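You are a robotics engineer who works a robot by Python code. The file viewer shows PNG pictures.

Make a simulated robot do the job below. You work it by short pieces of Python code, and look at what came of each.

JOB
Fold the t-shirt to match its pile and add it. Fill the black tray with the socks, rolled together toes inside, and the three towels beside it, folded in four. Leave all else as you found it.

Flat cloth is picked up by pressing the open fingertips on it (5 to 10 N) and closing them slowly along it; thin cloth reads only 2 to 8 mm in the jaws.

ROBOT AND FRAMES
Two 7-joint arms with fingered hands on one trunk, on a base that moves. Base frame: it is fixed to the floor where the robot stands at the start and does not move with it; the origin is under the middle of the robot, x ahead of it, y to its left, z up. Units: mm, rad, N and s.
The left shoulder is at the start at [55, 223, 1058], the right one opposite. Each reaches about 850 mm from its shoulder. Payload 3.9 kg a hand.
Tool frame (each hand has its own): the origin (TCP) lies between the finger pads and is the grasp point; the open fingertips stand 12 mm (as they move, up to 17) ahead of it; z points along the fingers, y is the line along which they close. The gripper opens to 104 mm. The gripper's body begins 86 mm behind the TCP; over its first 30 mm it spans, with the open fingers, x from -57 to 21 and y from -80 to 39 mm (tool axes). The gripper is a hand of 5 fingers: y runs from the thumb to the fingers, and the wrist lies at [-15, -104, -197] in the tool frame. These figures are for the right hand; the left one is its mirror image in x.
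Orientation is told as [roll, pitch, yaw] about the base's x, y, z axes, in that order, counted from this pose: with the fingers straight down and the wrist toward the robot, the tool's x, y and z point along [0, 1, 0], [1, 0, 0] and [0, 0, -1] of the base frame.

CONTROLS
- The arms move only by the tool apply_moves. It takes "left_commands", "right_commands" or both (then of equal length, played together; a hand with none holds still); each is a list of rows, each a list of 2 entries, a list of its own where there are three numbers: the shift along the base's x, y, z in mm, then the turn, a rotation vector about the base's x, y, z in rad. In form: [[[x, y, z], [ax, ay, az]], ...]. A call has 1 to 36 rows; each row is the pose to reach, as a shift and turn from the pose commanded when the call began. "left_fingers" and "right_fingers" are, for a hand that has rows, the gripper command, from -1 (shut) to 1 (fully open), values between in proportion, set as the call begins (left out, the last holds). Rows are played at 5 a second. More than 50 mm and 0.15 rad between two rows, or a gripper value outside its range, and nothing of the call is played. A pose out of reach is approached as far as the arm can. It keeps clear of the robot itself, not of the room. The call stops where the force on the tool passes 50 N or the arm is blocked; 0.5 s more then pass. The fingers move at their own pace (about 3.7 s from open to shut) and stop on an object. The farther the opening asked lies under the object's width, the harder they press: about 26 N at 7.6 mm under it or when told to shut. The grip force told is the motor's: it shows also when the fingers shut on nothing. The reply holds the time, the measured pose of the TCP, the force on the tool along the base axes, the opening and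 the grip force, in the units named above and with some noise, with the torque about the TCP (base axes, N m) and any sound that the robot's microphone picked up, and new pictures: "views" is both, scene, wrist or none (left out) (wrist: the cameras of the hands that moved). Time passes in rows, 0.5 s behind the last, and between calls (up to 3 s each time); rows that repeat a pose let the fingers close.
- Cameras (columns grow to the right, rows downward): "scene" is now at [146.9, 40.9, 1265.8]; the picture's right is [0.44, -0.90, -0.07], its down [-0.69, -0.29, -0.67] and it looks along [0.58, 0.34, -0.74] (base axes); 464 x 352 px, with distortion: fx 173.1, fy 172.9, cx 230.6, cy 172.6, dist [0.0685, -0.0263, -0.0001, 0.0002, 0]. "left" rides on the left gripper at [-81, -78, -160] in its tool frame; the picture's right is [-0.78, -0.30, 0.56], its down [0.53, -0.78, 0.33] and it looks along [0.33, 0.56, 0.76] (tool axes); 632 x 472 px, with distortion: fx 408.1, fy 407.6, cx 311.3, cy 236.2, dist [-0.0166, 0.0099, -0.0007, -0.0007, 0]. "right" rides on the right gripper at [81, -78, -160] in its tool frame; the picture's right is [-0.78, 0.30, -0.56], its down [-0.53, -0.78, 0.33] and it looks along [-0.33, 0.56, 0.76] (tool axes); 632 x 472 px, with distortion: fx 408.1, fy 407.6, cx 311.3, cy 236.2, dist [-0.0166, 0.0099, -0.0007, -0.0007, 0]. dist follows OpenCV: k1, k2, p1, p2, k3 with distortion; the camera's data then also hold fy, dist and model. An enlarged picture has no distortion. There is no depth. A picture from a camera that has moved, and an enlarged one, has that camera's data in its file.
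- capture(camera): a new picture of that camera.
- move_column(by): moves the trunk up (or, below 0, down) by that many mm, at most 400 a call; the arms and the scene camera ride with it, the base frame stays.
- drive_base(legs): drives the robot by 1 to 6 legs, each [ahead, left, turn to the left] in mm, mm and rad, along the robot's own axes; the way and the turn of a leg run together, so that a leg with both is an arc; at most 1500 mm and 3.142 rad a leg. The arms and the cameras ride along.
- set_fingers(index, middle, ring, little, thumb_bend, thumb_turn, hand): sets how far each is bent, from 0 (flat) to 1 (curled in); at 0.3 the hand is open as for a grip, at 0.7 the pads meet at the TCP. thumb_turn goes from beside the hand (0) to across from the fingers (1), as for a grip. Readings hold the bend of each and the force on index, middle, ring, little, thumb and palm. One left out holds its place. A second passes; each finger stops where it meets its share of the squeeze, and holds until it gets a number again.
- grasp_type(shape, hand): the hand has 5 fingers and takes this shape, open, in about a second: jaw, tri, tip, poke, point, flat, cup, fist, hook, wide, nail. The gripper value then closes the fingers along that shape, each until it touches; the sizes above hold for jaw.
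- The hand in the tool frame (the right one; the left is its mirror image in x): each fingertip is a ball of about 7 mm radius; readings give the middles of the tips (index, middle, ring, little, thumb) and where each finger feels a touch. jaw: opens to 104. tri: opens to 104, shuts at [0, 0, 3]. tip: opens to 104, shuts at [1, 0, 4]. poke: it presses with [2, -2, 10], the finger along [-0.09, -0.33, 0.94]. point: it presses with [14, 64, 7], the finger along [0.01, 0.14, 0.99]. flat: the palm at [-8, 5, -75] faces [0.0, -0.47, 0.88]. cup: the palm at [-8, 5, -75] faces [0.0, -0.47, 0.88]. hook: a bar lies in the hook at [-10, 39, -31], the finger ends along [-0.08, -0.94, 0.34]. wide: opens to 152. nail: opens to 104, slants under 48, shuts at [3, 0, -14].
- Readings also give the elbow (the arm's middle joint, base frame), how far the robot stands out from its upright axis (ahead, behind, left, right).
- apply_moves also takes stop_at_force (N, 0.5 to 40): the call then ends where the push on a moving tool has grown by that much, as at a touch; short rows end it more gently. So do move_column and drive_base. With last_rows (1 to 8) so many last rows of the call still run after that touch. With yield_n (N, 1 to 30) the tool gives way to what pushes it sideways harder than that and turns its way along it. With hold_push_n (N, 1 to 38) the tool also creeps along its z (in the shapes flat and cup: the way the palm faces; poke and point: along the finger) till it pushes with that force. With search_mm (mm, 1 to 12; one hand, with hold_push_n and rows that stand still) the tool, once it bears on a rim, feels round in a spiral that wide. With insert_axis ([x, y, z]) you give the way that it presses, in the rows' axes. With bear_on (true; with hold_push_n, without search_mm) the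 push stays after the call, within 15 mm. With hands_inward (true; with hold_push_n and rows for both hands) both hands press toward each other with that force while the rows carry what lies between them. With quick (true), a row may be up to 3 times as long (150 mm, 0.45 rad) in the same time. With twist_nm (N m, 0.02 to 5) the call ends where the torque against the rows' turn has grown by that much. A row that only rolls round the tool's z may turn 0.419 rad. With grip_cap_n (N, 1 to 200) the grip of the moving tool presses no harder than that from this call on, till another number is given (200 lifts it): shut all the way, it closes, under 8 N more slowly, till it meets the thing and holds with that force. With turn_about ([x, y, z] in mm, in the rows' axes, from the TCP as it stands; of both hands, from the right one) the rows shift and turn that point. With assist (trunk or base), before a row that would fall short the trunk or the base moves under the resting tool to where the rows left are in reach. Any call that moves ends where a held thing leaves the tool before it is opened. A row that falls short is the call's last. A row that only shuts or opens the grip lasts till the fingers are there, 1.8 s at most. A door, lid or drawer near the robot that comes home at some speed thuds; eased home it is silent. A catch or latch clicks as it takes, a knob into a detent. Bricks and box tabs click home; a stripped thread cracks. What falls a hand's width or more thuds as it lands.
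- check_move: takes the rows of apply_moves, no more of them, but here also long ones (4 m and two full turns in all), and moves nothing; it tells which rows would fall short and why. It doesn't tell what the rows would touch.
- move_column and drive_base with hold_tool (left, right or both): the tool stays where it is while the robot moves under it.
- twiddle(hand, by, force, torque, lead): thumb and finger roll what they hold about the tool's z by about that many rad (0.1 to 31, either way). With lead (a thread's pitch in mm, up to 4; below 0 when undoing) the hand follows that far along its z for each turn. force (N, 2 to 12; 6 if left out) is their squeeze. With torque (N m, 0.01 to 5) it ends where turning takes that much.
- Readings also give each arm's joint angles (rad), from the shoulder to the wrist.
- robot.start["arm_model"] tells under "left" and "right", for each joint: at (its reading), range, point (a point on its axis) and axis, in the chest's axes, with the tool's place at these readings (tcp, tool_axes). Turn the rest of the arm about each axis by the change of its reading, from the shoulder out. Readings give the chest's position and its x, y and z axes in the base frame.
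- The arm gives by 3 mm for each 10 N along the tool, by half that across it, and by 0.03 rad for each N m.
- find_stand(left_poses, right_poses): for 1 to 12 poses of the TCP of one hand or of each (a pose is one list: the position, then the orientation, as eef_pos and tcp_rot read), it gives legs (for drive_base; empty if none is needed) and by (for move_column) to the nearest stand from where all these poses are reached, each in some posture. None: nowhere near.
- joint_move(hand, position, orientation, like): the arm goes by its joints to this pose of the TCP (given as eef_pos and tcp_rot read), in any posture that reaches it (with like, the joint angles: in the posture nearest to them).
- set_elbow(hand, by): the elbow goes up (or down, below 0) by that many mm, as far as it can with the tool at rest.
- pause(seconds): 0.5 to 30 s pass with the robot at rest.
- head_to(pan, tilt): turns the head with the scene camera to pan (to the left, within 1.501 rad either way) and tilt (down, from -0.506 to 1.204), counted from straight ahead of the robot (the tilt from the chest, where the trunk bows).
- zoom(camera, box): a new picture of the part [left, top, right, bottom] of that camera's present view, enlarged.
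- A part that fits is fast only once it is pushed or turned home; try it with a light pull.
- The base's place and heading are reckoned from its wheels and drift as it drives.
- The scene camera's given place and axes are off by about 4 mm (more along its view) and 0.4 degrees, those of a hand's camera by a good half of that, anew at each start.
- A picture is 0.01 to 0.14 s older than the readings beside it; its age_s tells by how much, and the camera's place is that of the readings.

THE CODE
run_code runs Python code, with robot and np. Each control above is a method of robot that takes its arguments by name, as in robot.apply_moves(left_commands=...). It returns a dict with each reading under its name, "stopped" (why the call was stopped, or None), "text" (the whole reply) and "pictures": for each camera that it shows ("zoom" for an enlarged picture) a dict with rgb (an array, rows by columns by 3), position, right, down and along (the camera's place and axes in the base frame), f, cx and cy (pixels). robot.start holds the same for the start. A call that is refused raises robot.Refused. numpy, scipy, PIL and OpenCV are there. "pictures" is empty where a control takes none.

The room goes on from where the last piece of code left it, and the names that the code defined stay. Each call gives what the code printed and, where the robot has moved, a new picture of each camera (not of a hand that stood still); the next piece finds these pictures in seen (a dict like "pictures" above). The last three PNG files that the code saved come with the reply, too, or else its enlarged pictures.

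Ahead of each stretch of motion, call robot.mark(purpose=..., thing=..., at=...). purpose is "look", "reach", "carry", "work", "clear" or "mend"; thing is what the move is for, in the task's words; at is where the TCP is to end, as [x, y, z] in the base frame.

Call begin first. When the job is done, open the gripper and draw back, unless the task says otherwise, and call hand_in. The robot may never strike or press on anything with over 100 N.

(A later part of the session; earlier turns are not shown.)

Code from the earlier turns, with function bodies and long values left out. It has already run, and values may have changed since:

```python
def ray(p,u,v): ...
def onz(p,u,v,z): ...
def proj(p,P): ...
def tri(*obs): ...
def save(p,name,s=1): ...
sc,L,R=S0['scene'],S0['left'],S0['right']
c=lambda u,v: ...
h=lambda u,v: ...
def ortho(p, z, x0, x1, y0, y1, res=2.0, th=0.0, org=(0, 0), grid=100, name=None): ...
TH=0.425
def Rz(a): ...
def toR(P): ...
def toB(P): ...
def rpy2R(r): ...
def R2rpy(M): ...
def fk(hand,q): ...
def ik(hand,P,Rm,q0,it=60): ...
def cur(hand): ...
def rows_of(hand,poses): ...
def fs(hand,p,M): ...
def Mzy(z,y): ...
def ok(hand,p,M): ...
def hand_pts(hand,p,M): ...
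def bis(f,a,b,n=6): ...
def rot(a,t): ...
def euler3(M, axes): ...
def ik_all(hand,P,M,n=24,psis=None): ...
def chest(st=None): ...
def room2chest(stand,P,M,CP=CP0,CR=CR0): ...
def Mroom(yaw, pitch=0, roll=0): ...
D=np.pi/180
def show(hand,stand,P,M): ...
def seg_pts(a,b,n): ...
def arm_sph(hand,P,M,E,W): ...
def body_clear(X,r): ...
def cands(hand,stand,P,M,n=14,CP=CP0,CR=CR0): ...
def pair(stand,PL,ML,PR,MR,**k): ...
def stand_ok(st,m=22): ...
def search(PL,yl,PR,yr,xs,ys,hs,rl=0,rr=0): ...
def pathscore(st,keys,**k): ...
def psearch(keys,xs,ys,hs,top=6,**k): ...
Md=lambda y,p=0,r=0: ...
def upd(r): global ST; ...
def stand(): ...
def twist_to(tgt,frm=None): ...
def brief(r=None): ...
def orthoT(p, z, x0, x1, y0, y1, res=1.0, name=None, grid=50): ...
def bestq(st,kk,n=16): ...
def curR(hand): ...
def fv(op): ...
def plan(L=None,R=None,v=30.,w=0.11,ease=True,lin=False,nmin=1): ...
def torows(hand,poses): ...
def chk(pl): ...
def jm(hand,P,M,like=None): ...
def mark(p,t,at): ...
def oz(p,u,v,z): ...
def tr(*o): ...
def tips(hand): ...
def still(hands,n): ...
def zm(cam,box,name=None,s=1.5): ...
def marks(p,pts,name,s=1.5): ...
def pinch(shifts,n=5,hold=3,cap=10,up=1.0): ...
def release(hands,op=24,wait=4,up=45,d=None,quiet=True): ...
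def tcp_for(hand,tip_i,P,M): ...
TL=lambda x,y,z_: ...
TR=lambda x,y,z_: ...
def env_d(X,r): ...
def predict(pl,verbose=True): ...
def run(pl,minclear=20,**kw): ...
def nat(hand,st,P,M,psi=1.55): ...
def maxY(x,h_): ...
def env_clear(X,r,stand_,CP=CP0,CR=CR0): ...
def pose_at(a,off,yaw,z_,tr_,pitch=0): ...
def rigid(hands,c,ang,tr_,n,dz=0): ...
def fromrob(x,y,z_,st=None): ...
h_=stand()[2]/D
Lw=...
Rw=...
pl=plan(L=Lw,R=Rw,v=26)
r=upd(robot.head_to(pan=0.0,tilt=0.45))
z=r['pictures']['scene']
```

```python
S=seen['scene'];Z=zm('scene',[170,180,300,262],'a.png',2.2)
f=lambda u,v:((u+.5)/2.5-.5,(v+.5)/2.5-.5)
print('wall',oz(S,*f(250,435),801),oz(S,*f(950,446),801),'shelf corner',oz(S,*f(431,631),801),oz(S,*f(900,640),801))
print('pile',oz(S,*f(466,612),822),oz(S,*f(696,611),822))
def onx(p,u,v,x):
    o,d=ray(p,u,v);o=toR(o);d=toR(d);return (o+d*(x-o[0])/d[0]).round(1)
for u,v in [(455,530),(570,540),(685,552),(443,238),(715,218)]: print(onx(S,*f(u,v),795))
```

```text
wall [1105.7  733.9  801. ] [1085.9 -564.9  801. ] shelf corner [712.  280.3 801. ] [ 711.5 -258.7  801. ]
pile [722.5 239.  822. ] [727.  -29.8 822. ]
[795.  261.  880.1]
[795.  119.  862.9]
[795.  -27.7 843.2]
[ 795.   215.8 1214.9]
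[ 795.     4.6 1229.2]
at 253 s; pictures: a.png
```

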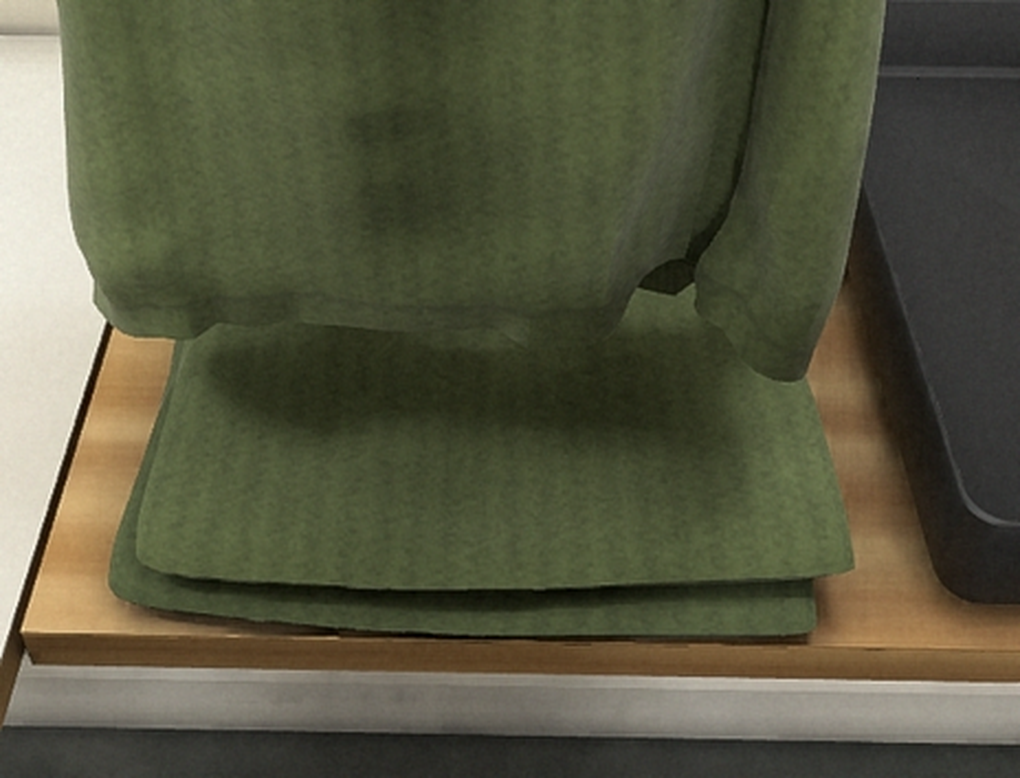

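```python
A,B=seen['left'],seen['right']
Za=zm('right',[370,370,490,471],'a.png',1.2);Zb=zm('scene',[320,92,380,140],'b.png',1.6);Zc=zm('left',[300,380,420,471])
```

```text
at 253 s; pictures: a.png, b.png
```

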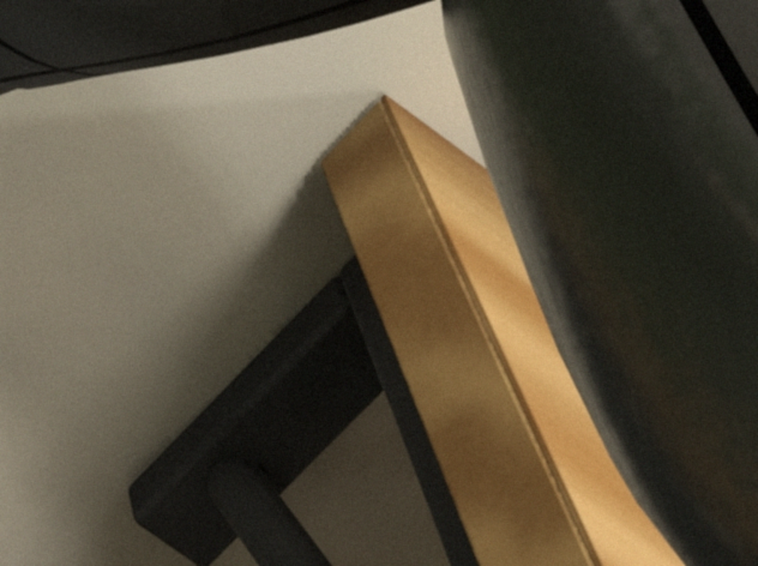

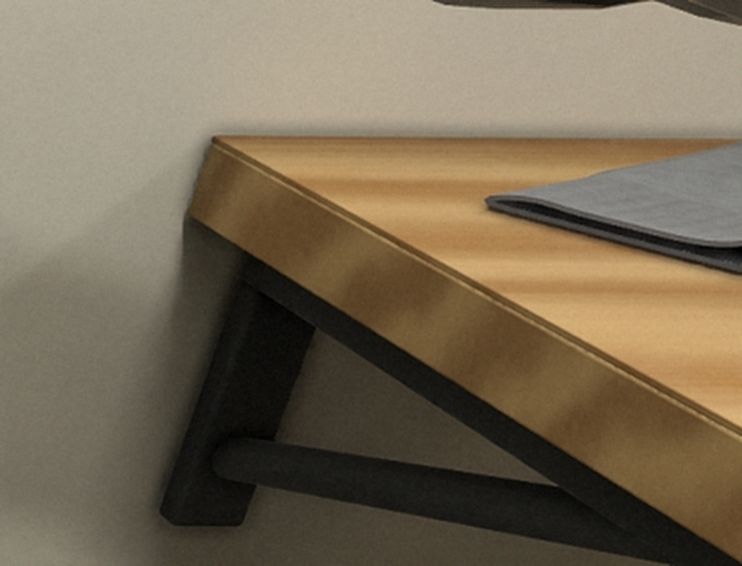

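```python
print(tr((Za,385/1.2,95/1.2),(Zb,213/1.6,137/1.6)),tr((Za,130/1.2,490/1.2),(Zb,160/1.6,510/1.6)))
print(oz(A,340,427,801),oz(A,364,426,801),oz(S,*f(88,434),801),oz(Za,385/1.2,95/1.2,1128))
print(oz(L,294,190,801),oz(R,396.5,115,801),oz(L,404,293,801))
```

```text
(array([1085. , -260.1, 1128.2]), [0.1, 0.1]) (array([1077.6, -278.5, 1011.3]), [0.2, 0.2])
[1308.9  471.1  801. ] [1270.8  417.5  801. ] [1105.6 1031.1  801. ] [1085.7 -260.6 1128. ]
[1080.9  254.   801. ] [1078.1 -752.7  801. ] [702.3 284.9 801. ]
at 253 s; pictures: none, as the robot has not moved
```

```python
def two(x,z_,pt,yl=212,yr=0): return ([x,yl,z_],Md(-11,pt)),([x,yr,z_],Md(11,pt))
W=[two(950,1220,54),two(1056,1212,62)]
pl=plan(L=[w[0] for w in W],R=[w[1] for w in W],v=20);print(predict(pl),chk(pl))
mark('carry','folded t-shirt',[731,212,843])
r=run(pl,hold=3)
z=zm('scene',[170,90,300,262],'a.png',2)
```

```text
pred left {} elbow end [ 616.  439. 1099.] q [ 1.83  0.4  -1.23  1.13  0.27 -0.56  1.08]
pred right {'upper': (56, 14)} elbow end [ 608. -241. 1145.] q [ 2.02  0.45 -1.58  1.15  0.24 -0.54  1.42]
{'left': {}, 'right': {'upper': (56, 14)}} ['every row is in reach']
["left joints allow a turn about the tool's z of: [0.349, -1.571]", "right joints allow a turn about the tool's z of: [1.571, -1.222]", 'stops so far: 2, the hardest at 82 N']
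L [1055.6  211.7 1213.2] ypr [-11.  62.  -0.] F [ 0.5 -1.4 -0.5] open 0.0 grip 18.4 ff [0.0, 0.1, 0.0, 0.0, 0.0, 0.1] q [ 1.83  0.4  -1.21  1.14  0.28 -0.57  1.06] elb [ 614.  441. 1099.]
R [1056.2    0.1 1211.7] ypr [11. 62. -0.] F [ 0.1  2.2 -1.6] open 5.5 grip 18.2 ff [0.0, 0.1, 0.0, 0.0, 0.1, 0.0] q [ 2.01  0.46 -1.57  1.17  0.25 -0.54  1.41] elb [ 606. -242. 1146.]
stand 251 103 0.6 chest z 1065.7 t 257.9
at 259 s; pictures: scene, right, left, a.png
```

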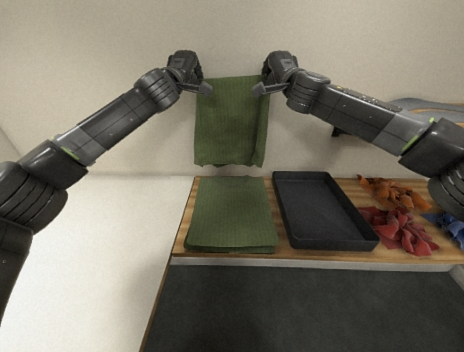

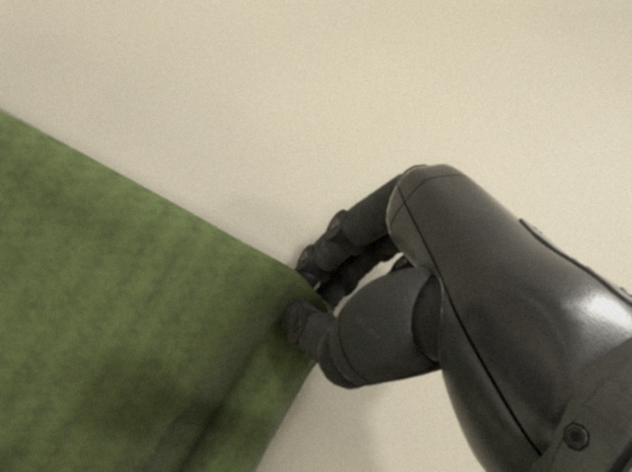

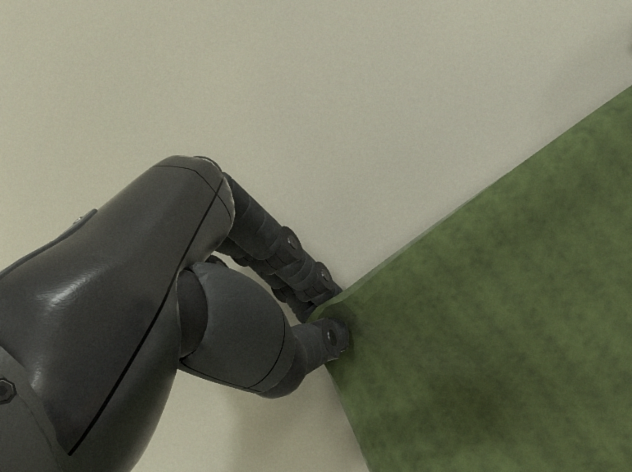

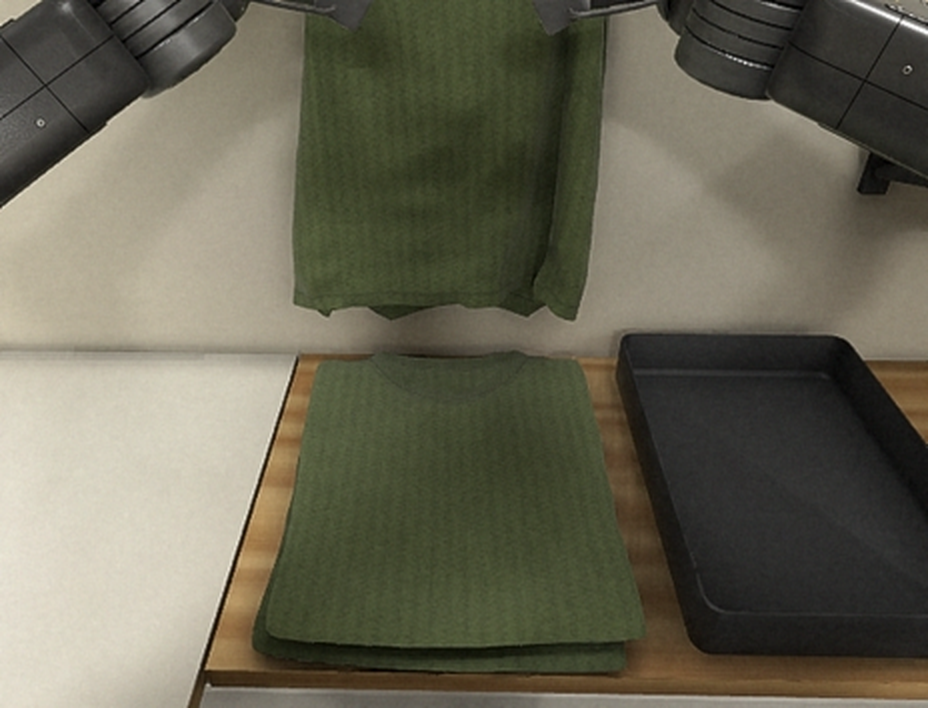

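```python
print([onx(z,u/2,v/2,1075) for u,v in [(391,319),(528,316)]],[onx(z,u/2,v/2,1055) for u,v in [(295,303),(450,305),(575,319)]])
print([oz(z,u/2,v/2,824) for u,v in [(380,353),(522,351),(320,362),(580,360),(268,632),(646,636)]])
W=[two(1053,1176,62,210,-2),two(1020,1130,61,210,-2),two(900,1003,57,210,-2),two(790,898,53,210,-2),two(748,862,51,210,-2)]
pl=plan(L=[w[0] for w in W],R=[w[1] for w in W],v=18);print(predict(pl),chk(pl))
r=run(pl)
z=zm('scene',[160,150,310,270],'a.png',2.2)
```

```text
[array([1075. ,  172.2,  862.1]), array([1075. ,   25.6,  867. ])] [array([1055. ,  267.9,  894.1]), array([1055. ,  108.8,  892.8]), array([1055. ,  -20.8,  876.6])]
[array([1065.2,  185.1,  824. ]), array([1070.7,   29.7,  824. ]), array([1048. ,  248.1,  824. ]), array([1054.8,  -31.6,  824. ]), array([726.9, 235.4, 824. ]), array([726.8, -32.2, 824. ])]
pred left {'table': (37, 27)} elbow end [466. 561. 893.] q [ 0.88  0.85 -1.31  2.36 -0.59 -1.2   1.47]
pred right {'upper': (37, 3)} elbow end [ 523. -356.  959.] q [ 1.29  0.87 -1.76  2.37 -0.57 -1.39  1.71]
{'left': {'table': (37, 27)}, 'right': {'upper': (37, 3)}} ['every row is in reach']
["left joints allow a turn about the tool's z of: [1.745, -1.745]", "right joints allow a turn about the tool's z of: [1.745, -1.745]", 'stops so far: 2, the hardest at 82 N']
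L [748.2 210.8 862.4] ypr [-11.  51.   0.] F [ 1.6 -1.1  1.5] open 0.0 grip 18.9 ff [0.0, 0.1, 0.0, 0.1, 0.0, 0.1] q [ 0.9   0.85 -1.33  2.35 -0.59 -1.22  1.48] elb [468. 561. 893.]
R [747.9  -2.3 862.5] ypr [11. 51.  0.] F [ 0.4  2.  -0.8] open 5.5 grip 18.1 ff [0.1, 0.0, 0.0, 0.0, 0.0, 0.1] q [ 1.29  0.88 -1.76  2.37 -0.58 -1.38  1.72] elb [ 518. -356.  961.]
stand 251 103 0.6 chest z 1065.5 t 265.0
at 265 s; pictures: scene, right, left, a.png
```

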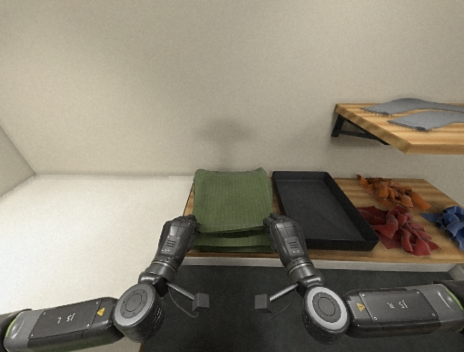

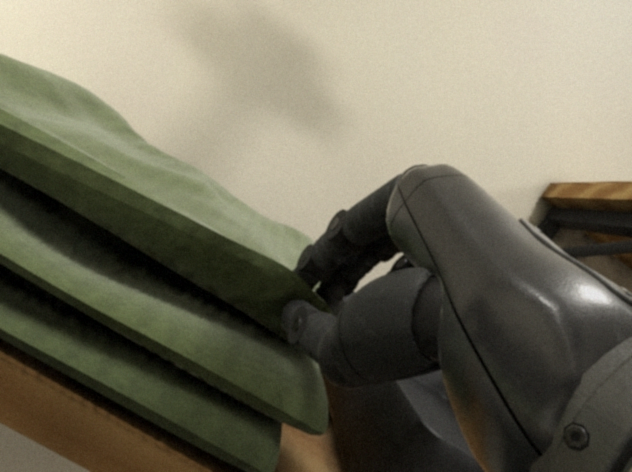

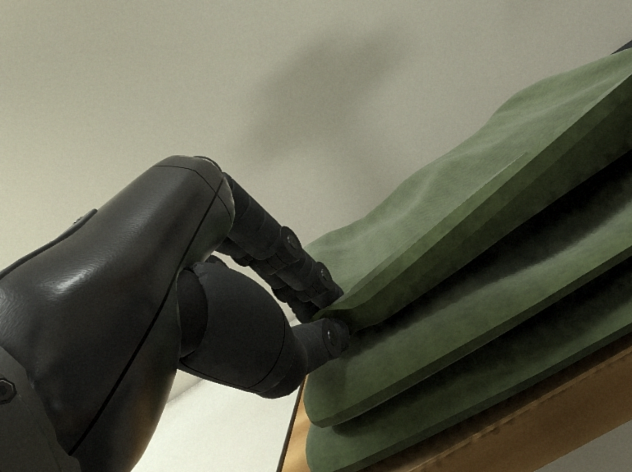

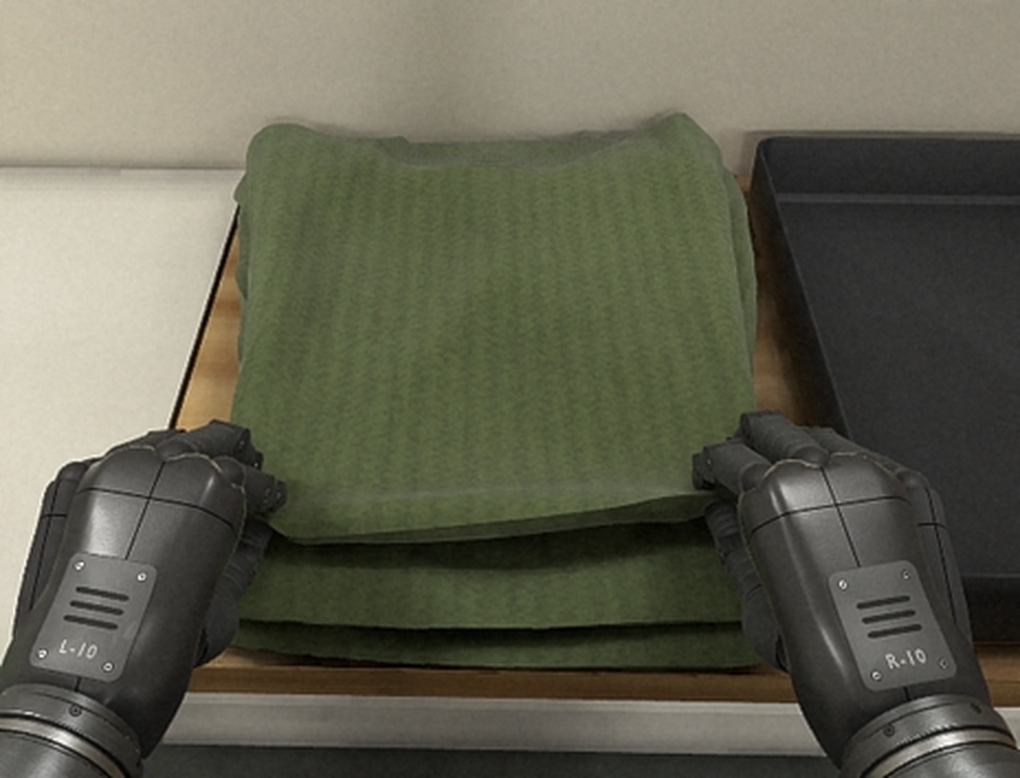

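```python
Z=zm('scene',[188,160,278,200],'a.png',2.4)
print([oz(z,u/2.2,v/2.2,850) for u,v in [(275,125),(403,137),(585,131),(683,113),(480,168)]])
print([oz(z,u/2.2,v/2.2,858) for u,v in [(300,544),(480,535),(680,520)]],[oz(z,u/2.2,v/2.2,826) for u,v in [(300,620),(480,627),(680,622)]])
```

```text
[array([1079. ,  256.7,  850. ]), array([1065.3,  167. ,  850. ]), array([1074. ,   42.5,  850. ]), array([1097.5,  -27.9,  850. ]), array([1029.7,  114. ,  850. ])]
[array([734.8, 189.3, 858. ]), array([740.4, 110.2, 858. ]), array([749.3,  20.4, 858. ])] [array([718.6, 189.9, 826. ]), array([716.1, 109.9, 826. ]), array([719.6,  21.1, 826. ])]
at 265 s; pictures: a.png
```

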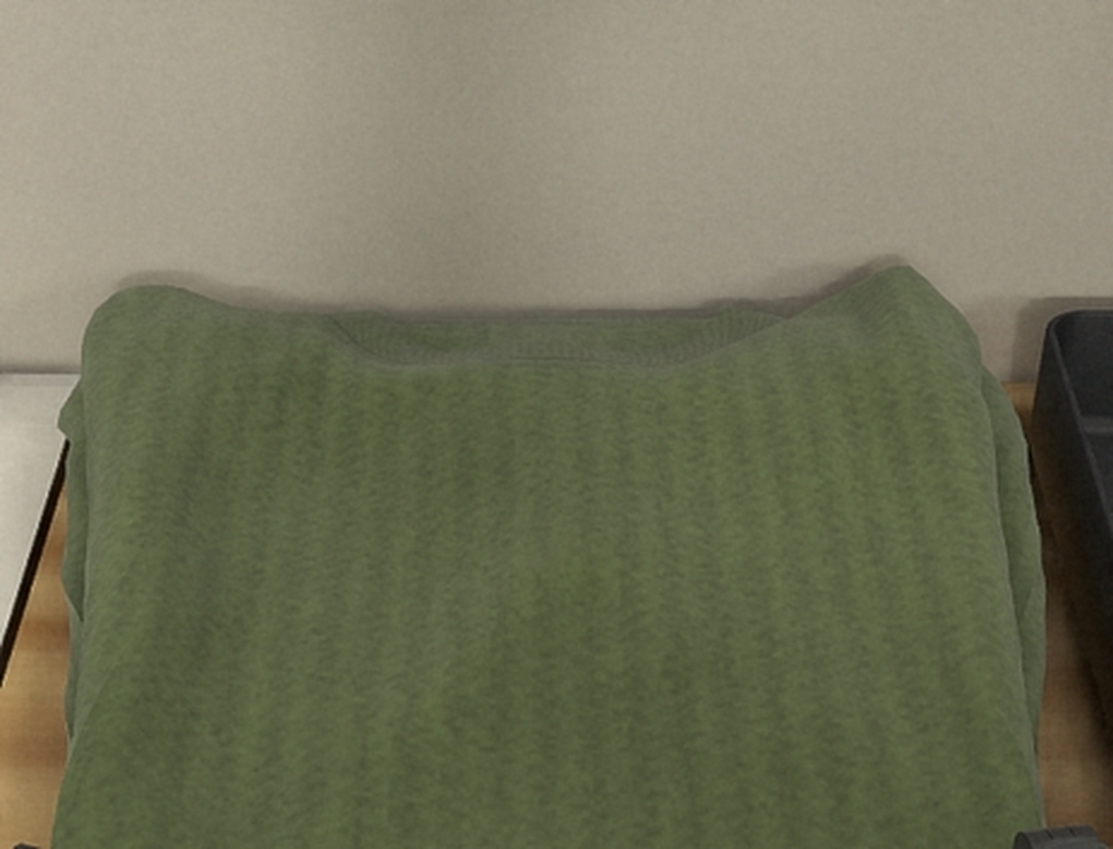

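```python
pl=plan(L=[([722,210,863],Md(-11,42))],R=[([716,-2,863],Md(11,42))],v=6);print(predict(pl),chk(pl))
r=run(pl)
z=zm('scene',[160,150,310,270],'a.png',2.2)
```

```text
pred left {'table': (40, 0)} elbow end [475. 563. 906.] q [ 0.96  0.86 -1.31  2.46 -0.34 -1.33  1.37]
pred right {} elbow end [ 524. -357.  970.] q [ 1.33  0.87 -1.73  2.48 -0.34 -1.46  1.62]
{'left': {'table': (40, 0)}, 'right': {}} ['every row is in reach']
["left joints allow a turn about the tool's z of: [1.571, -1.571]", "right joints allow a turn about the tool's z of: [1.396, -1.571]", 'stops so far: 2, the hardest at 82 N']
L [722.  209.7 863.1] ypr [-11.  42.   0.] F [ 1.8 -0.9  1.7] open 0.0 grip 18.1 ff [0.0, 0.0, 0.1, 0.0, 0.0, 0.0] q [ 0.98  0.85 -1.32  2.47 -0.33 -1.34  1.36] elb [479. 563. 906.]
R [715.6  -2.3 863. ] ypr [11. 42.  0.] F [ 0.9  1.5 -0.7] open 5.2 grip 18.1 ff [0.0, 0.0, 0.0, 0.0, 0.0, 0.0] q [ 1.33  0.89 -1.72  2.5  -0.32 -1.45  1.61] elb [ 520. -358.  971.]
stand 251 103 0.6 chest z 1064.8 t 266.9
at 267 s; pictures: scene, right, left, a.png
```

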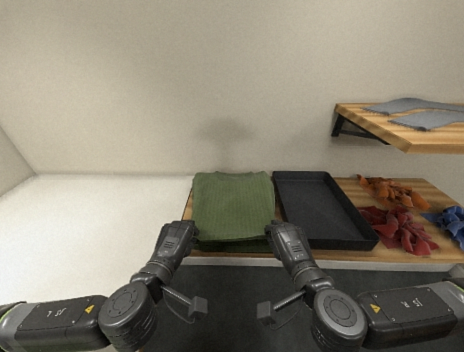

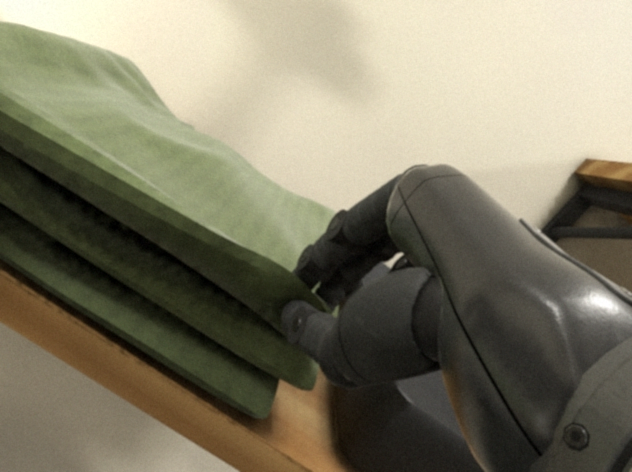

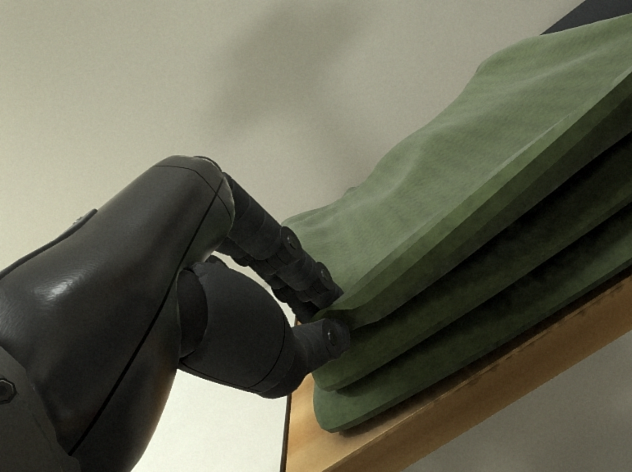

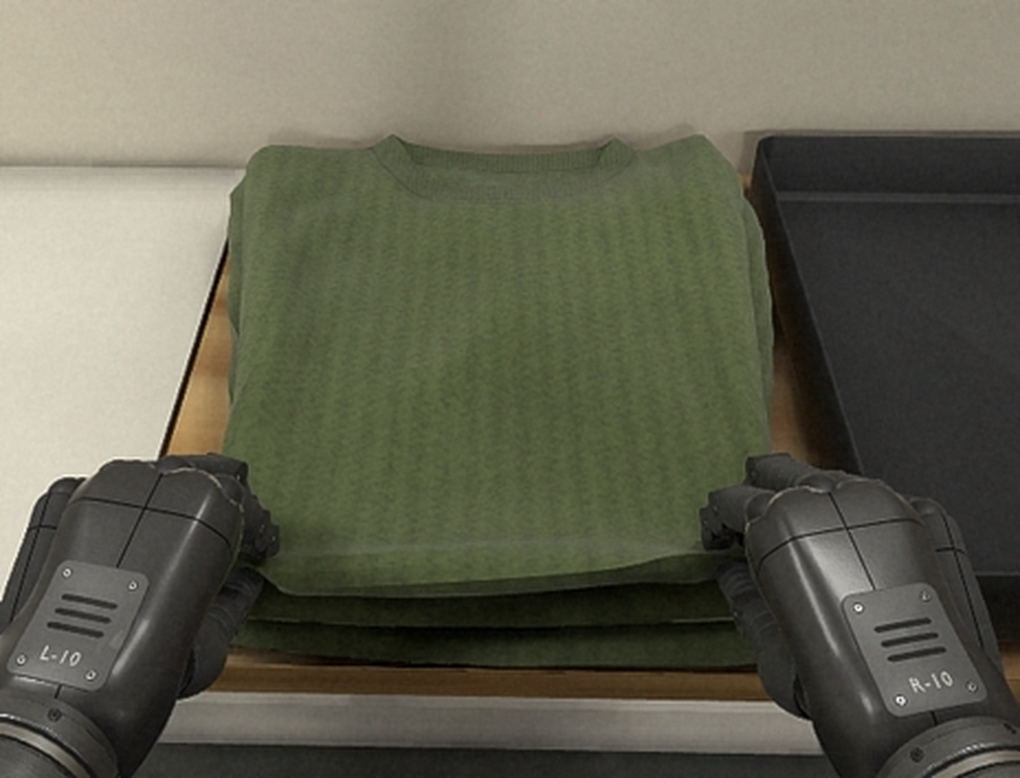

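```python
mark('clear','folded t-shirt',[700,210,960])
pl0={k:[curR(k)]*5 for k in ['left','right']}
pl=plan(L=[([700,208,866],Md(-8,30)),([690,205,885],Md(-6,18)),([700,200,960],Md(-6,8))],R=[([696,2,866],Md(8,30)),([688,4,885],Md(6,18)),([700,0,960],Md(6,8))],v=16)
pl={k:pl0[k]+pl[k] for k in pl};print(predict(pl),chk(pl))
r=run(pl,lf=30,rf=30)
```

```text
pred left {'table': (52, 4)} elbow end [585. 489. 986.] q [ 1.42  0.56 -0.92  2.32  0.85 -1.95  1.19]
pred right {} elbow end [ 576. -320. 1057.] q [ 1.69  0.72 -1.2   2.34  1.   -1.74  1.37]
{'left': {'table': (52, 4)}, 'right': {}} ['left hand would fall short: row 8, 9 (row 8: joint 4 at its end (1 is at the shoulder); short by 10.0 mm and 0.105 rad; another posture of the arm reaches the last pose; with assist the robot looks for a place from which the rows are in reach)', 'right hand would fall short: row 7, 8, 9, 10, 11, 12, 13, 14 (row 7: joint 4 at its end (1 is at the shoulder); short by 12.0 mm and 0.105 rad; another posture of the arm reaches the last pose; with assist the robot looks for a place from which the rows are in reach)']
['left hand would fall short: row 8, 9 (row 8: joint 4 at its end (1 is at the shoulder); short by 10.0 mm and 0.105 rad; another posture of the arm reaches the last pose; with assist the robot looks for a place from which the rows are in reach)', 'right hand would fall short: row 7, 8, 9, 10, 11, 12, 13, 14 (row 7: joint 4 at its end (1 is at the shoulder); short by 12.0 mm and 0.105 rad; another posture of the arm reaches the last pose; with assist the robot looks for a place from which the rows are in reach)']
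Traceback (most recent call last):
  File "code89", line 6, in <module>
    r=run(pl,lf=30,rf=30)
  File "code56", line 32, in run
    return _run(pl,**kw)
  File "code18", line 44, in run
    print(c_); raise RuntimeError('would fall short')
               ^^^^^^^^^^^^^^^^^^^^^^^^^^^^^^^^^^^^^^
RuntimeError: would fall short
at 267 s; pictures: scene
```

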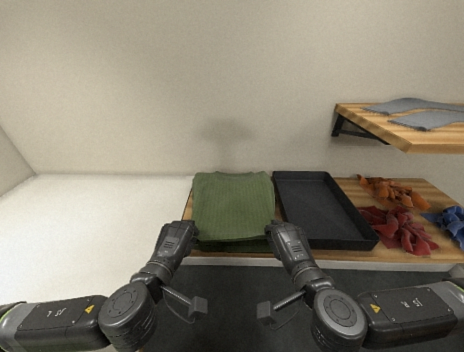

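```python
r=run(pl0,lf=28,rf=28,force=True,quiet=True)
r=upd(robot.drive_base(legs=[[-70,0,0]]))
pl=plan(L=[([660,240,930],Md(-12,25)),([730,290,1010],Md(-20,12))],R=[([660,-20,930],Md(12,25)),([720,-60,1010],Md(20,12))],v=28)
r=run(pl)
z=zm('scene',[160,140,310,260],'a.png',2.2)
```

```text
['right hand would fall short: row 1, 2, 3 (row 1: joint 4 at its end (1 is at the shoulder); short by 6.0 mm and 0.017 rad; another posture of the arm reaches the last pose; with assist the robot looks for a place from which the rows are in reach)']
Traceback (most recent call last):
  File "code90", line 5, in <module>
    r=run(pl)
  File "code56", line 32, in run
    return _run(pl,**kw)
  File "code18", line 44, in run
    print(c_); raise RuntimeError('would fall short')
               ^^^^^^^^^^^^^^^^^^^^^^^^^^^^^^^^^^^^^^
RuntimeError: would fall short
at 271 s; pictures: scene, right, left
```

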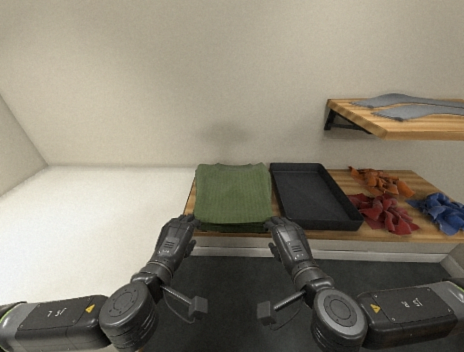

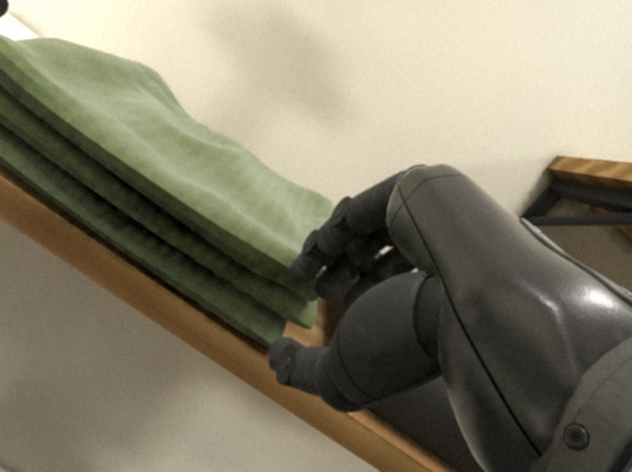

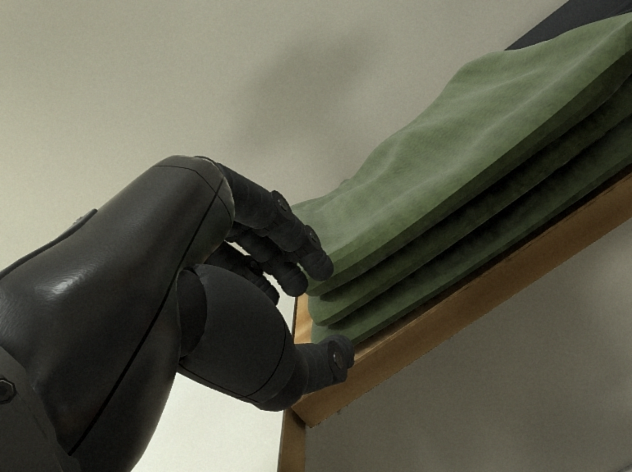

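```python
mark('reach','socks',[760,-100,1200])
pl=plan(L=[([685,215,915],Md(-12,35)),([780,260,1120],Md(-40,5))],R=[([685,-5,915],Md(12,35)),([780,-50,1120],Md(40,5))],v=32)
print(predict(pl),chk(pl))
r=run(pl)
A=robot.capture(camera='left')['pictures']['left'];B=robot.capture(camera='right')['pictures']['right']
z=zm('scene',[175,140,295,245],'a.png',2.2)
ortho(A,852,660,1120,-90,310,res=0.6,th=TH,name='b.png',grid=50);ortho(B,852,660,1120,-90,310,res=0.6,th=TH,name='c.png',grid=50);
```

```text
pred left {} elbow end [ 511.  502. 1123.] q [ 1.92  0.62 -1.04  1.34  1.55 -1.49  0.06]
pred right {} elbow end [ 493. -312. 1165.] q [ 2.13  0.69 -1.4   1.37  1.76 -1.31  0.07]
{'left': {}, 'right': {}} ['every row is in reach']
["left joints allow a turn about the tool's z of: [1.222, -2.443]", "right joints allow a turn about the tool's z of: [2.443, -1.222]", 'stops so far: 2, the hardest at 82 N']
L [ 780.3  259.9 1119.5] ypr [-40.   5.  -0.] F [ 0.7 -0.2  0. ] open 27.4 grip 0.0 ff [0.1, 0.0, 0.1, 0.2, 0.0, 0.0] q [ 1.9   0.6  -1.    1.35  1.52 -1.51  0.06] elb [ 512.  501. 1119.]
R [ 780.3  -49.9 1119.5] ypr [40.  5.  0.] F [-0.2  0.3 -0.2] open 27.4 grip 0.0 ff [0.0, 0.0, 0.1, 0.0, 0.0, 0.1] q [ 2.09  0.69 -1.35  1.37  1.73 -1.34  0.08] elb [ 494. -311. 1161.]
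stand 192 101 0.5 chest z 1066.3 t 273.7
at 274 s; pictures: scene, right, left, a.png, b.png, c.png
```

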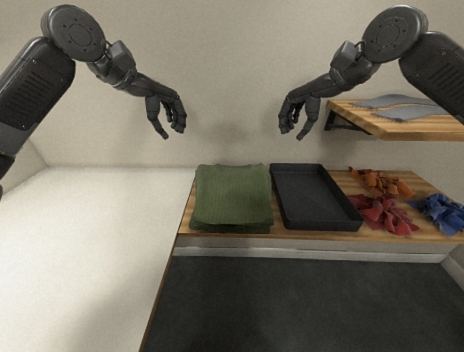

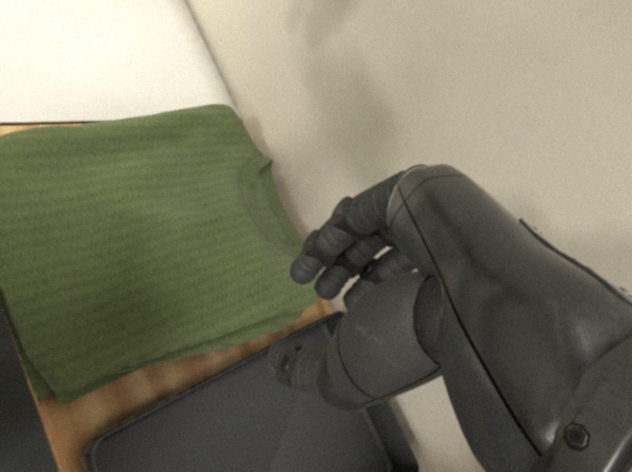

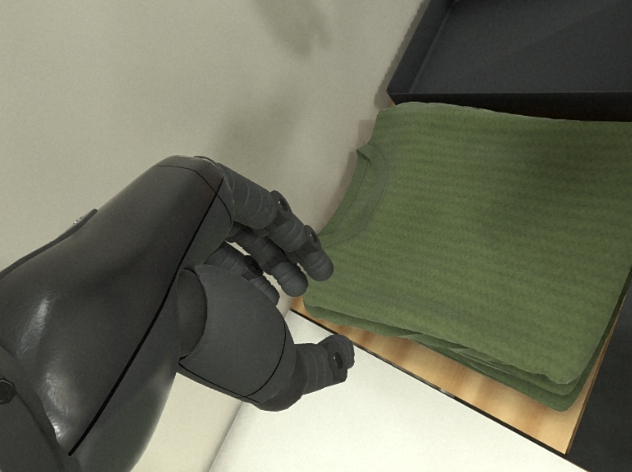

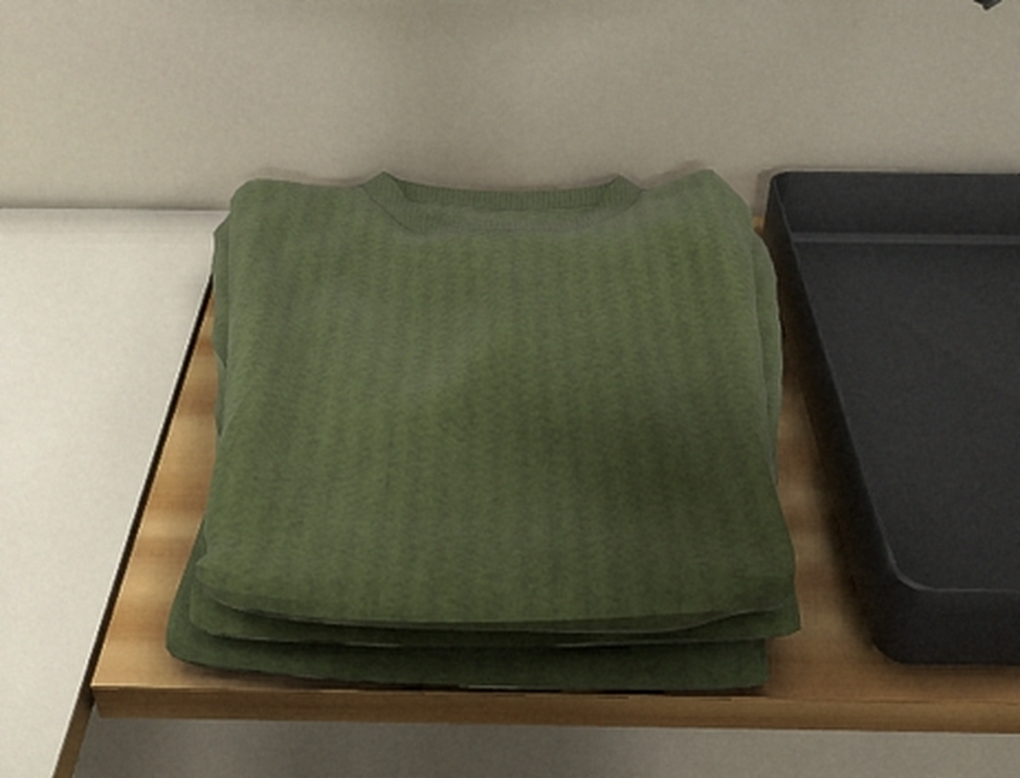

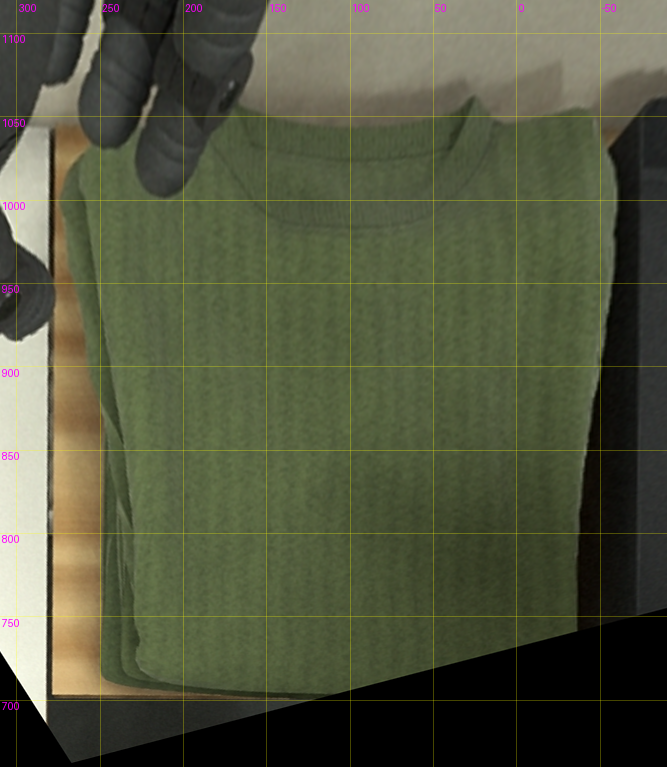

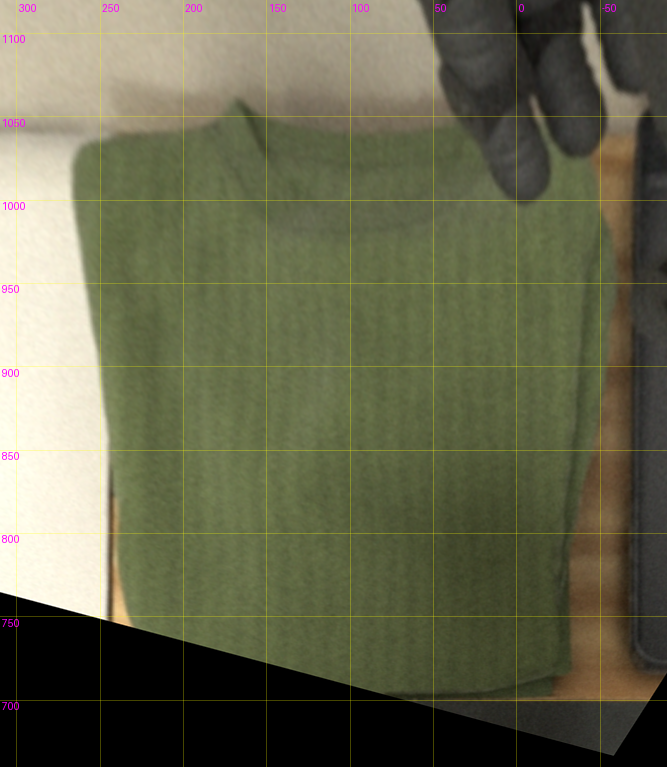

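```python
ZA=zm('left',[285,250,600,440],'a.png',1.7);ZB=zm('right',[20,250,345,440],'b.png',1.7)
print(tr((A,357,150),(z,617/2.2,176/2.2)),tr((B,272,161),(z,385/2.2,172/2.2)))
print('tray',oz(B,90,445,858),oz(B,330,318,858),oz(A,389,90,858),oz(A,632,93,858))
```

```text
(array([1063.1,   24.6,  849. ]), [0.4, 0.4]) (array([1069.3,  172. ,  845. ]), [2.8, 2.8])
tray [724.3 -72.  858. ] [1023.   -75.5  858. ] [1049.2  -75.9  858. ] [748.6 -65.1 858. ]
at 274 s; pictures: a.png, b.png
```

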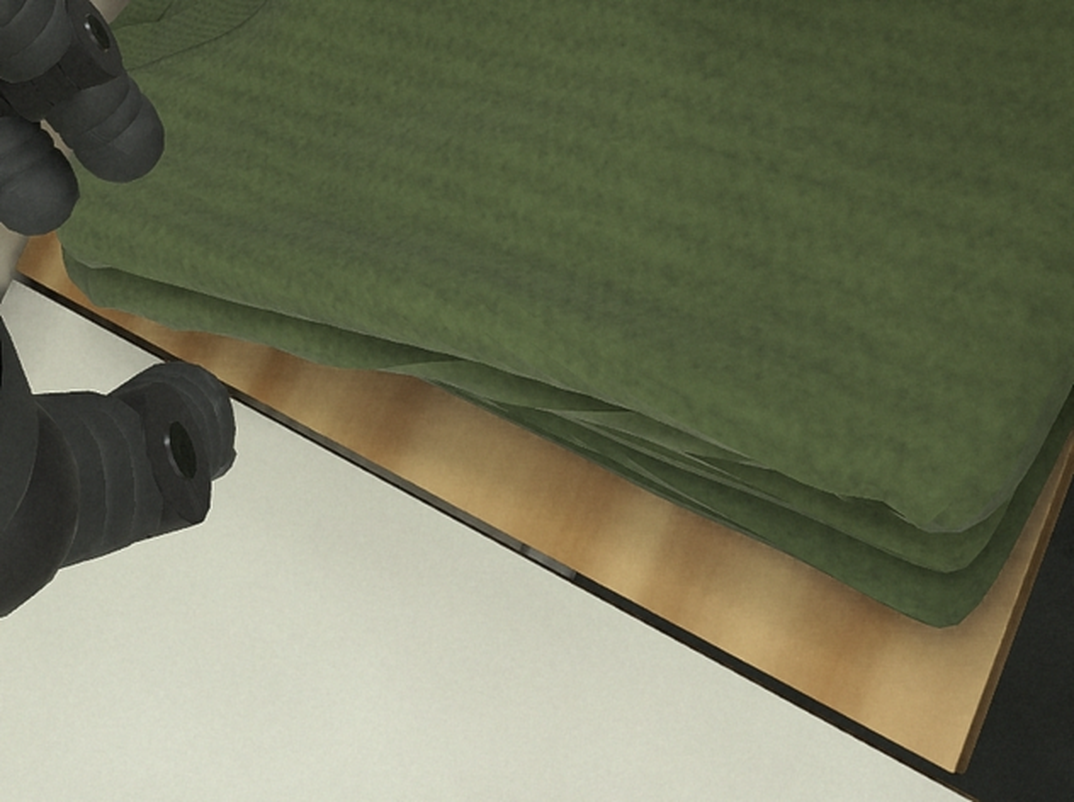

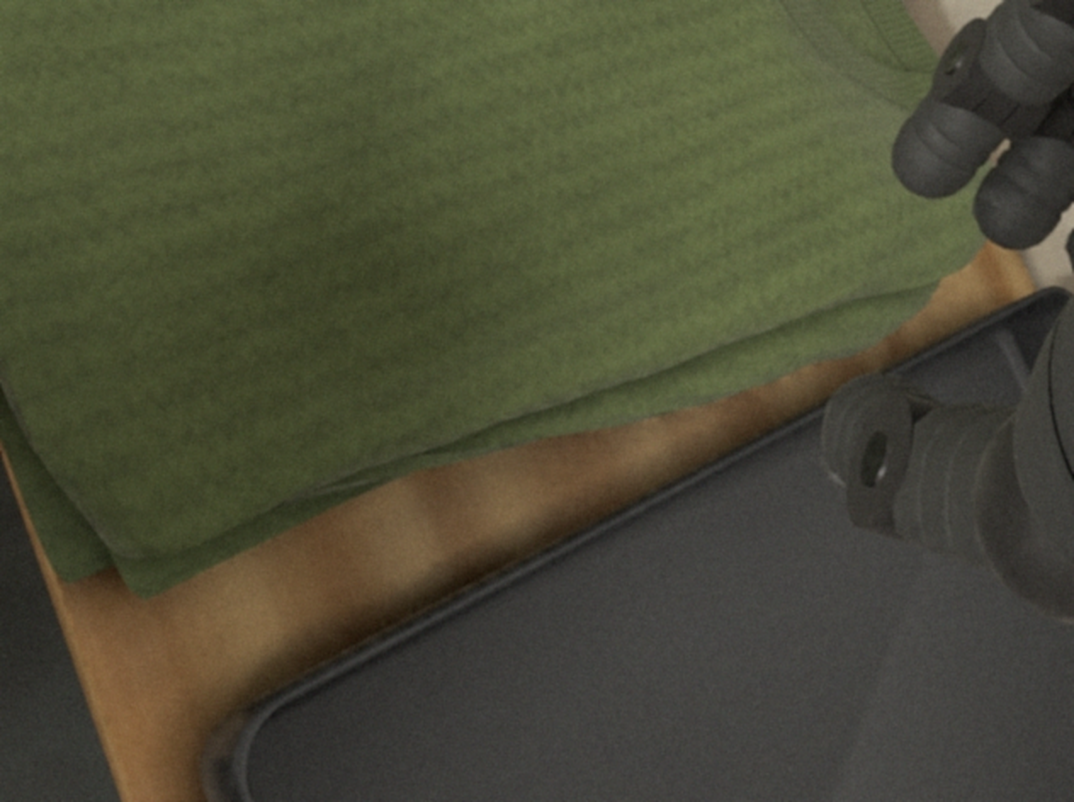

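```python
mark('mend','folded t-shirt',[980,315,900])
r=upd(robot.drive_base(legs=[twist_to((410,85,0))]));brief(r)
ML=Md(-90,0,0);MR=Md(90,0,0)
pl=plan(L=[([980,310,980],Md(-78)),([980,316,895],ML)],R=[([958,-95,980],Md(78)),([955,-101,895],MR)],v=28)
print(predict(pl),chk(pl))
r=run(pl,lf=70,rf=70)
print(tips('left'),tips('right'))
```

```text
['the right forearm leant on something, up to 18 N', 'stops so far: 2, the hardest at 82 N']
L [ 994.7  239.4 1120.5] ypr [-41.   5.  -0.] F [ 0.5 -0.   0.4] open 27.4 grip 0.1 ff [0.0, 0.0, 0.0, 0.1, 0.0, 0.0] q [ 1.9   0.6  -1.    1.35  1.52 -1.51  0.06] elb [ 730.  483. 1119.]
R [ 991.3  -70.7 1120.9] ypr [39.  5. -0.] F [0.1 0.2 0.1] open 27.4 grip 0.1 ff [0.0, 0.1, 0.1, 0.1, 0.0, 0.0] q [ 2.09  0.69 -1.35  1.38  1.73 -1.34  0.08] elb [ 703. -329. 1161.]
stand 404 90 0.3 chest z 1066.5 t 275.8
pred left {'wallX': (35, 10)} elbow end [ 716.  504. 1008.] q [ 1.48  0.69 -0.98  1.16  1.81 -1.61 -1.11]
pred right {'upper': (-48, 4)} elbow end [ 708. -350. 1042.] q [ 1.63  0.76 -1.31  1.35  2.   -1.39 -1.  ]
{'left': {'wallX': (35, 10)}, 'right': {'upper': (-48, 4)}} ['every row is in reach']
{'left': {'wallX': (35, 10)}, 'right': {'upper': (-48, 4)}}
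Traceback (most recent call last):
  File "code93", line 7, in <module>
    r=run(pl,lf=70,rf=70)
  File "code56", line 31, in run
    if any(bad.values()): print(res); raise RuntimeError('too close')
                                      ^^^^^^^^^^^^^^^^^^^^^^^^^^^^^^^
RuntimeError: too close
at 276 s; pictures: scene, right, left
```

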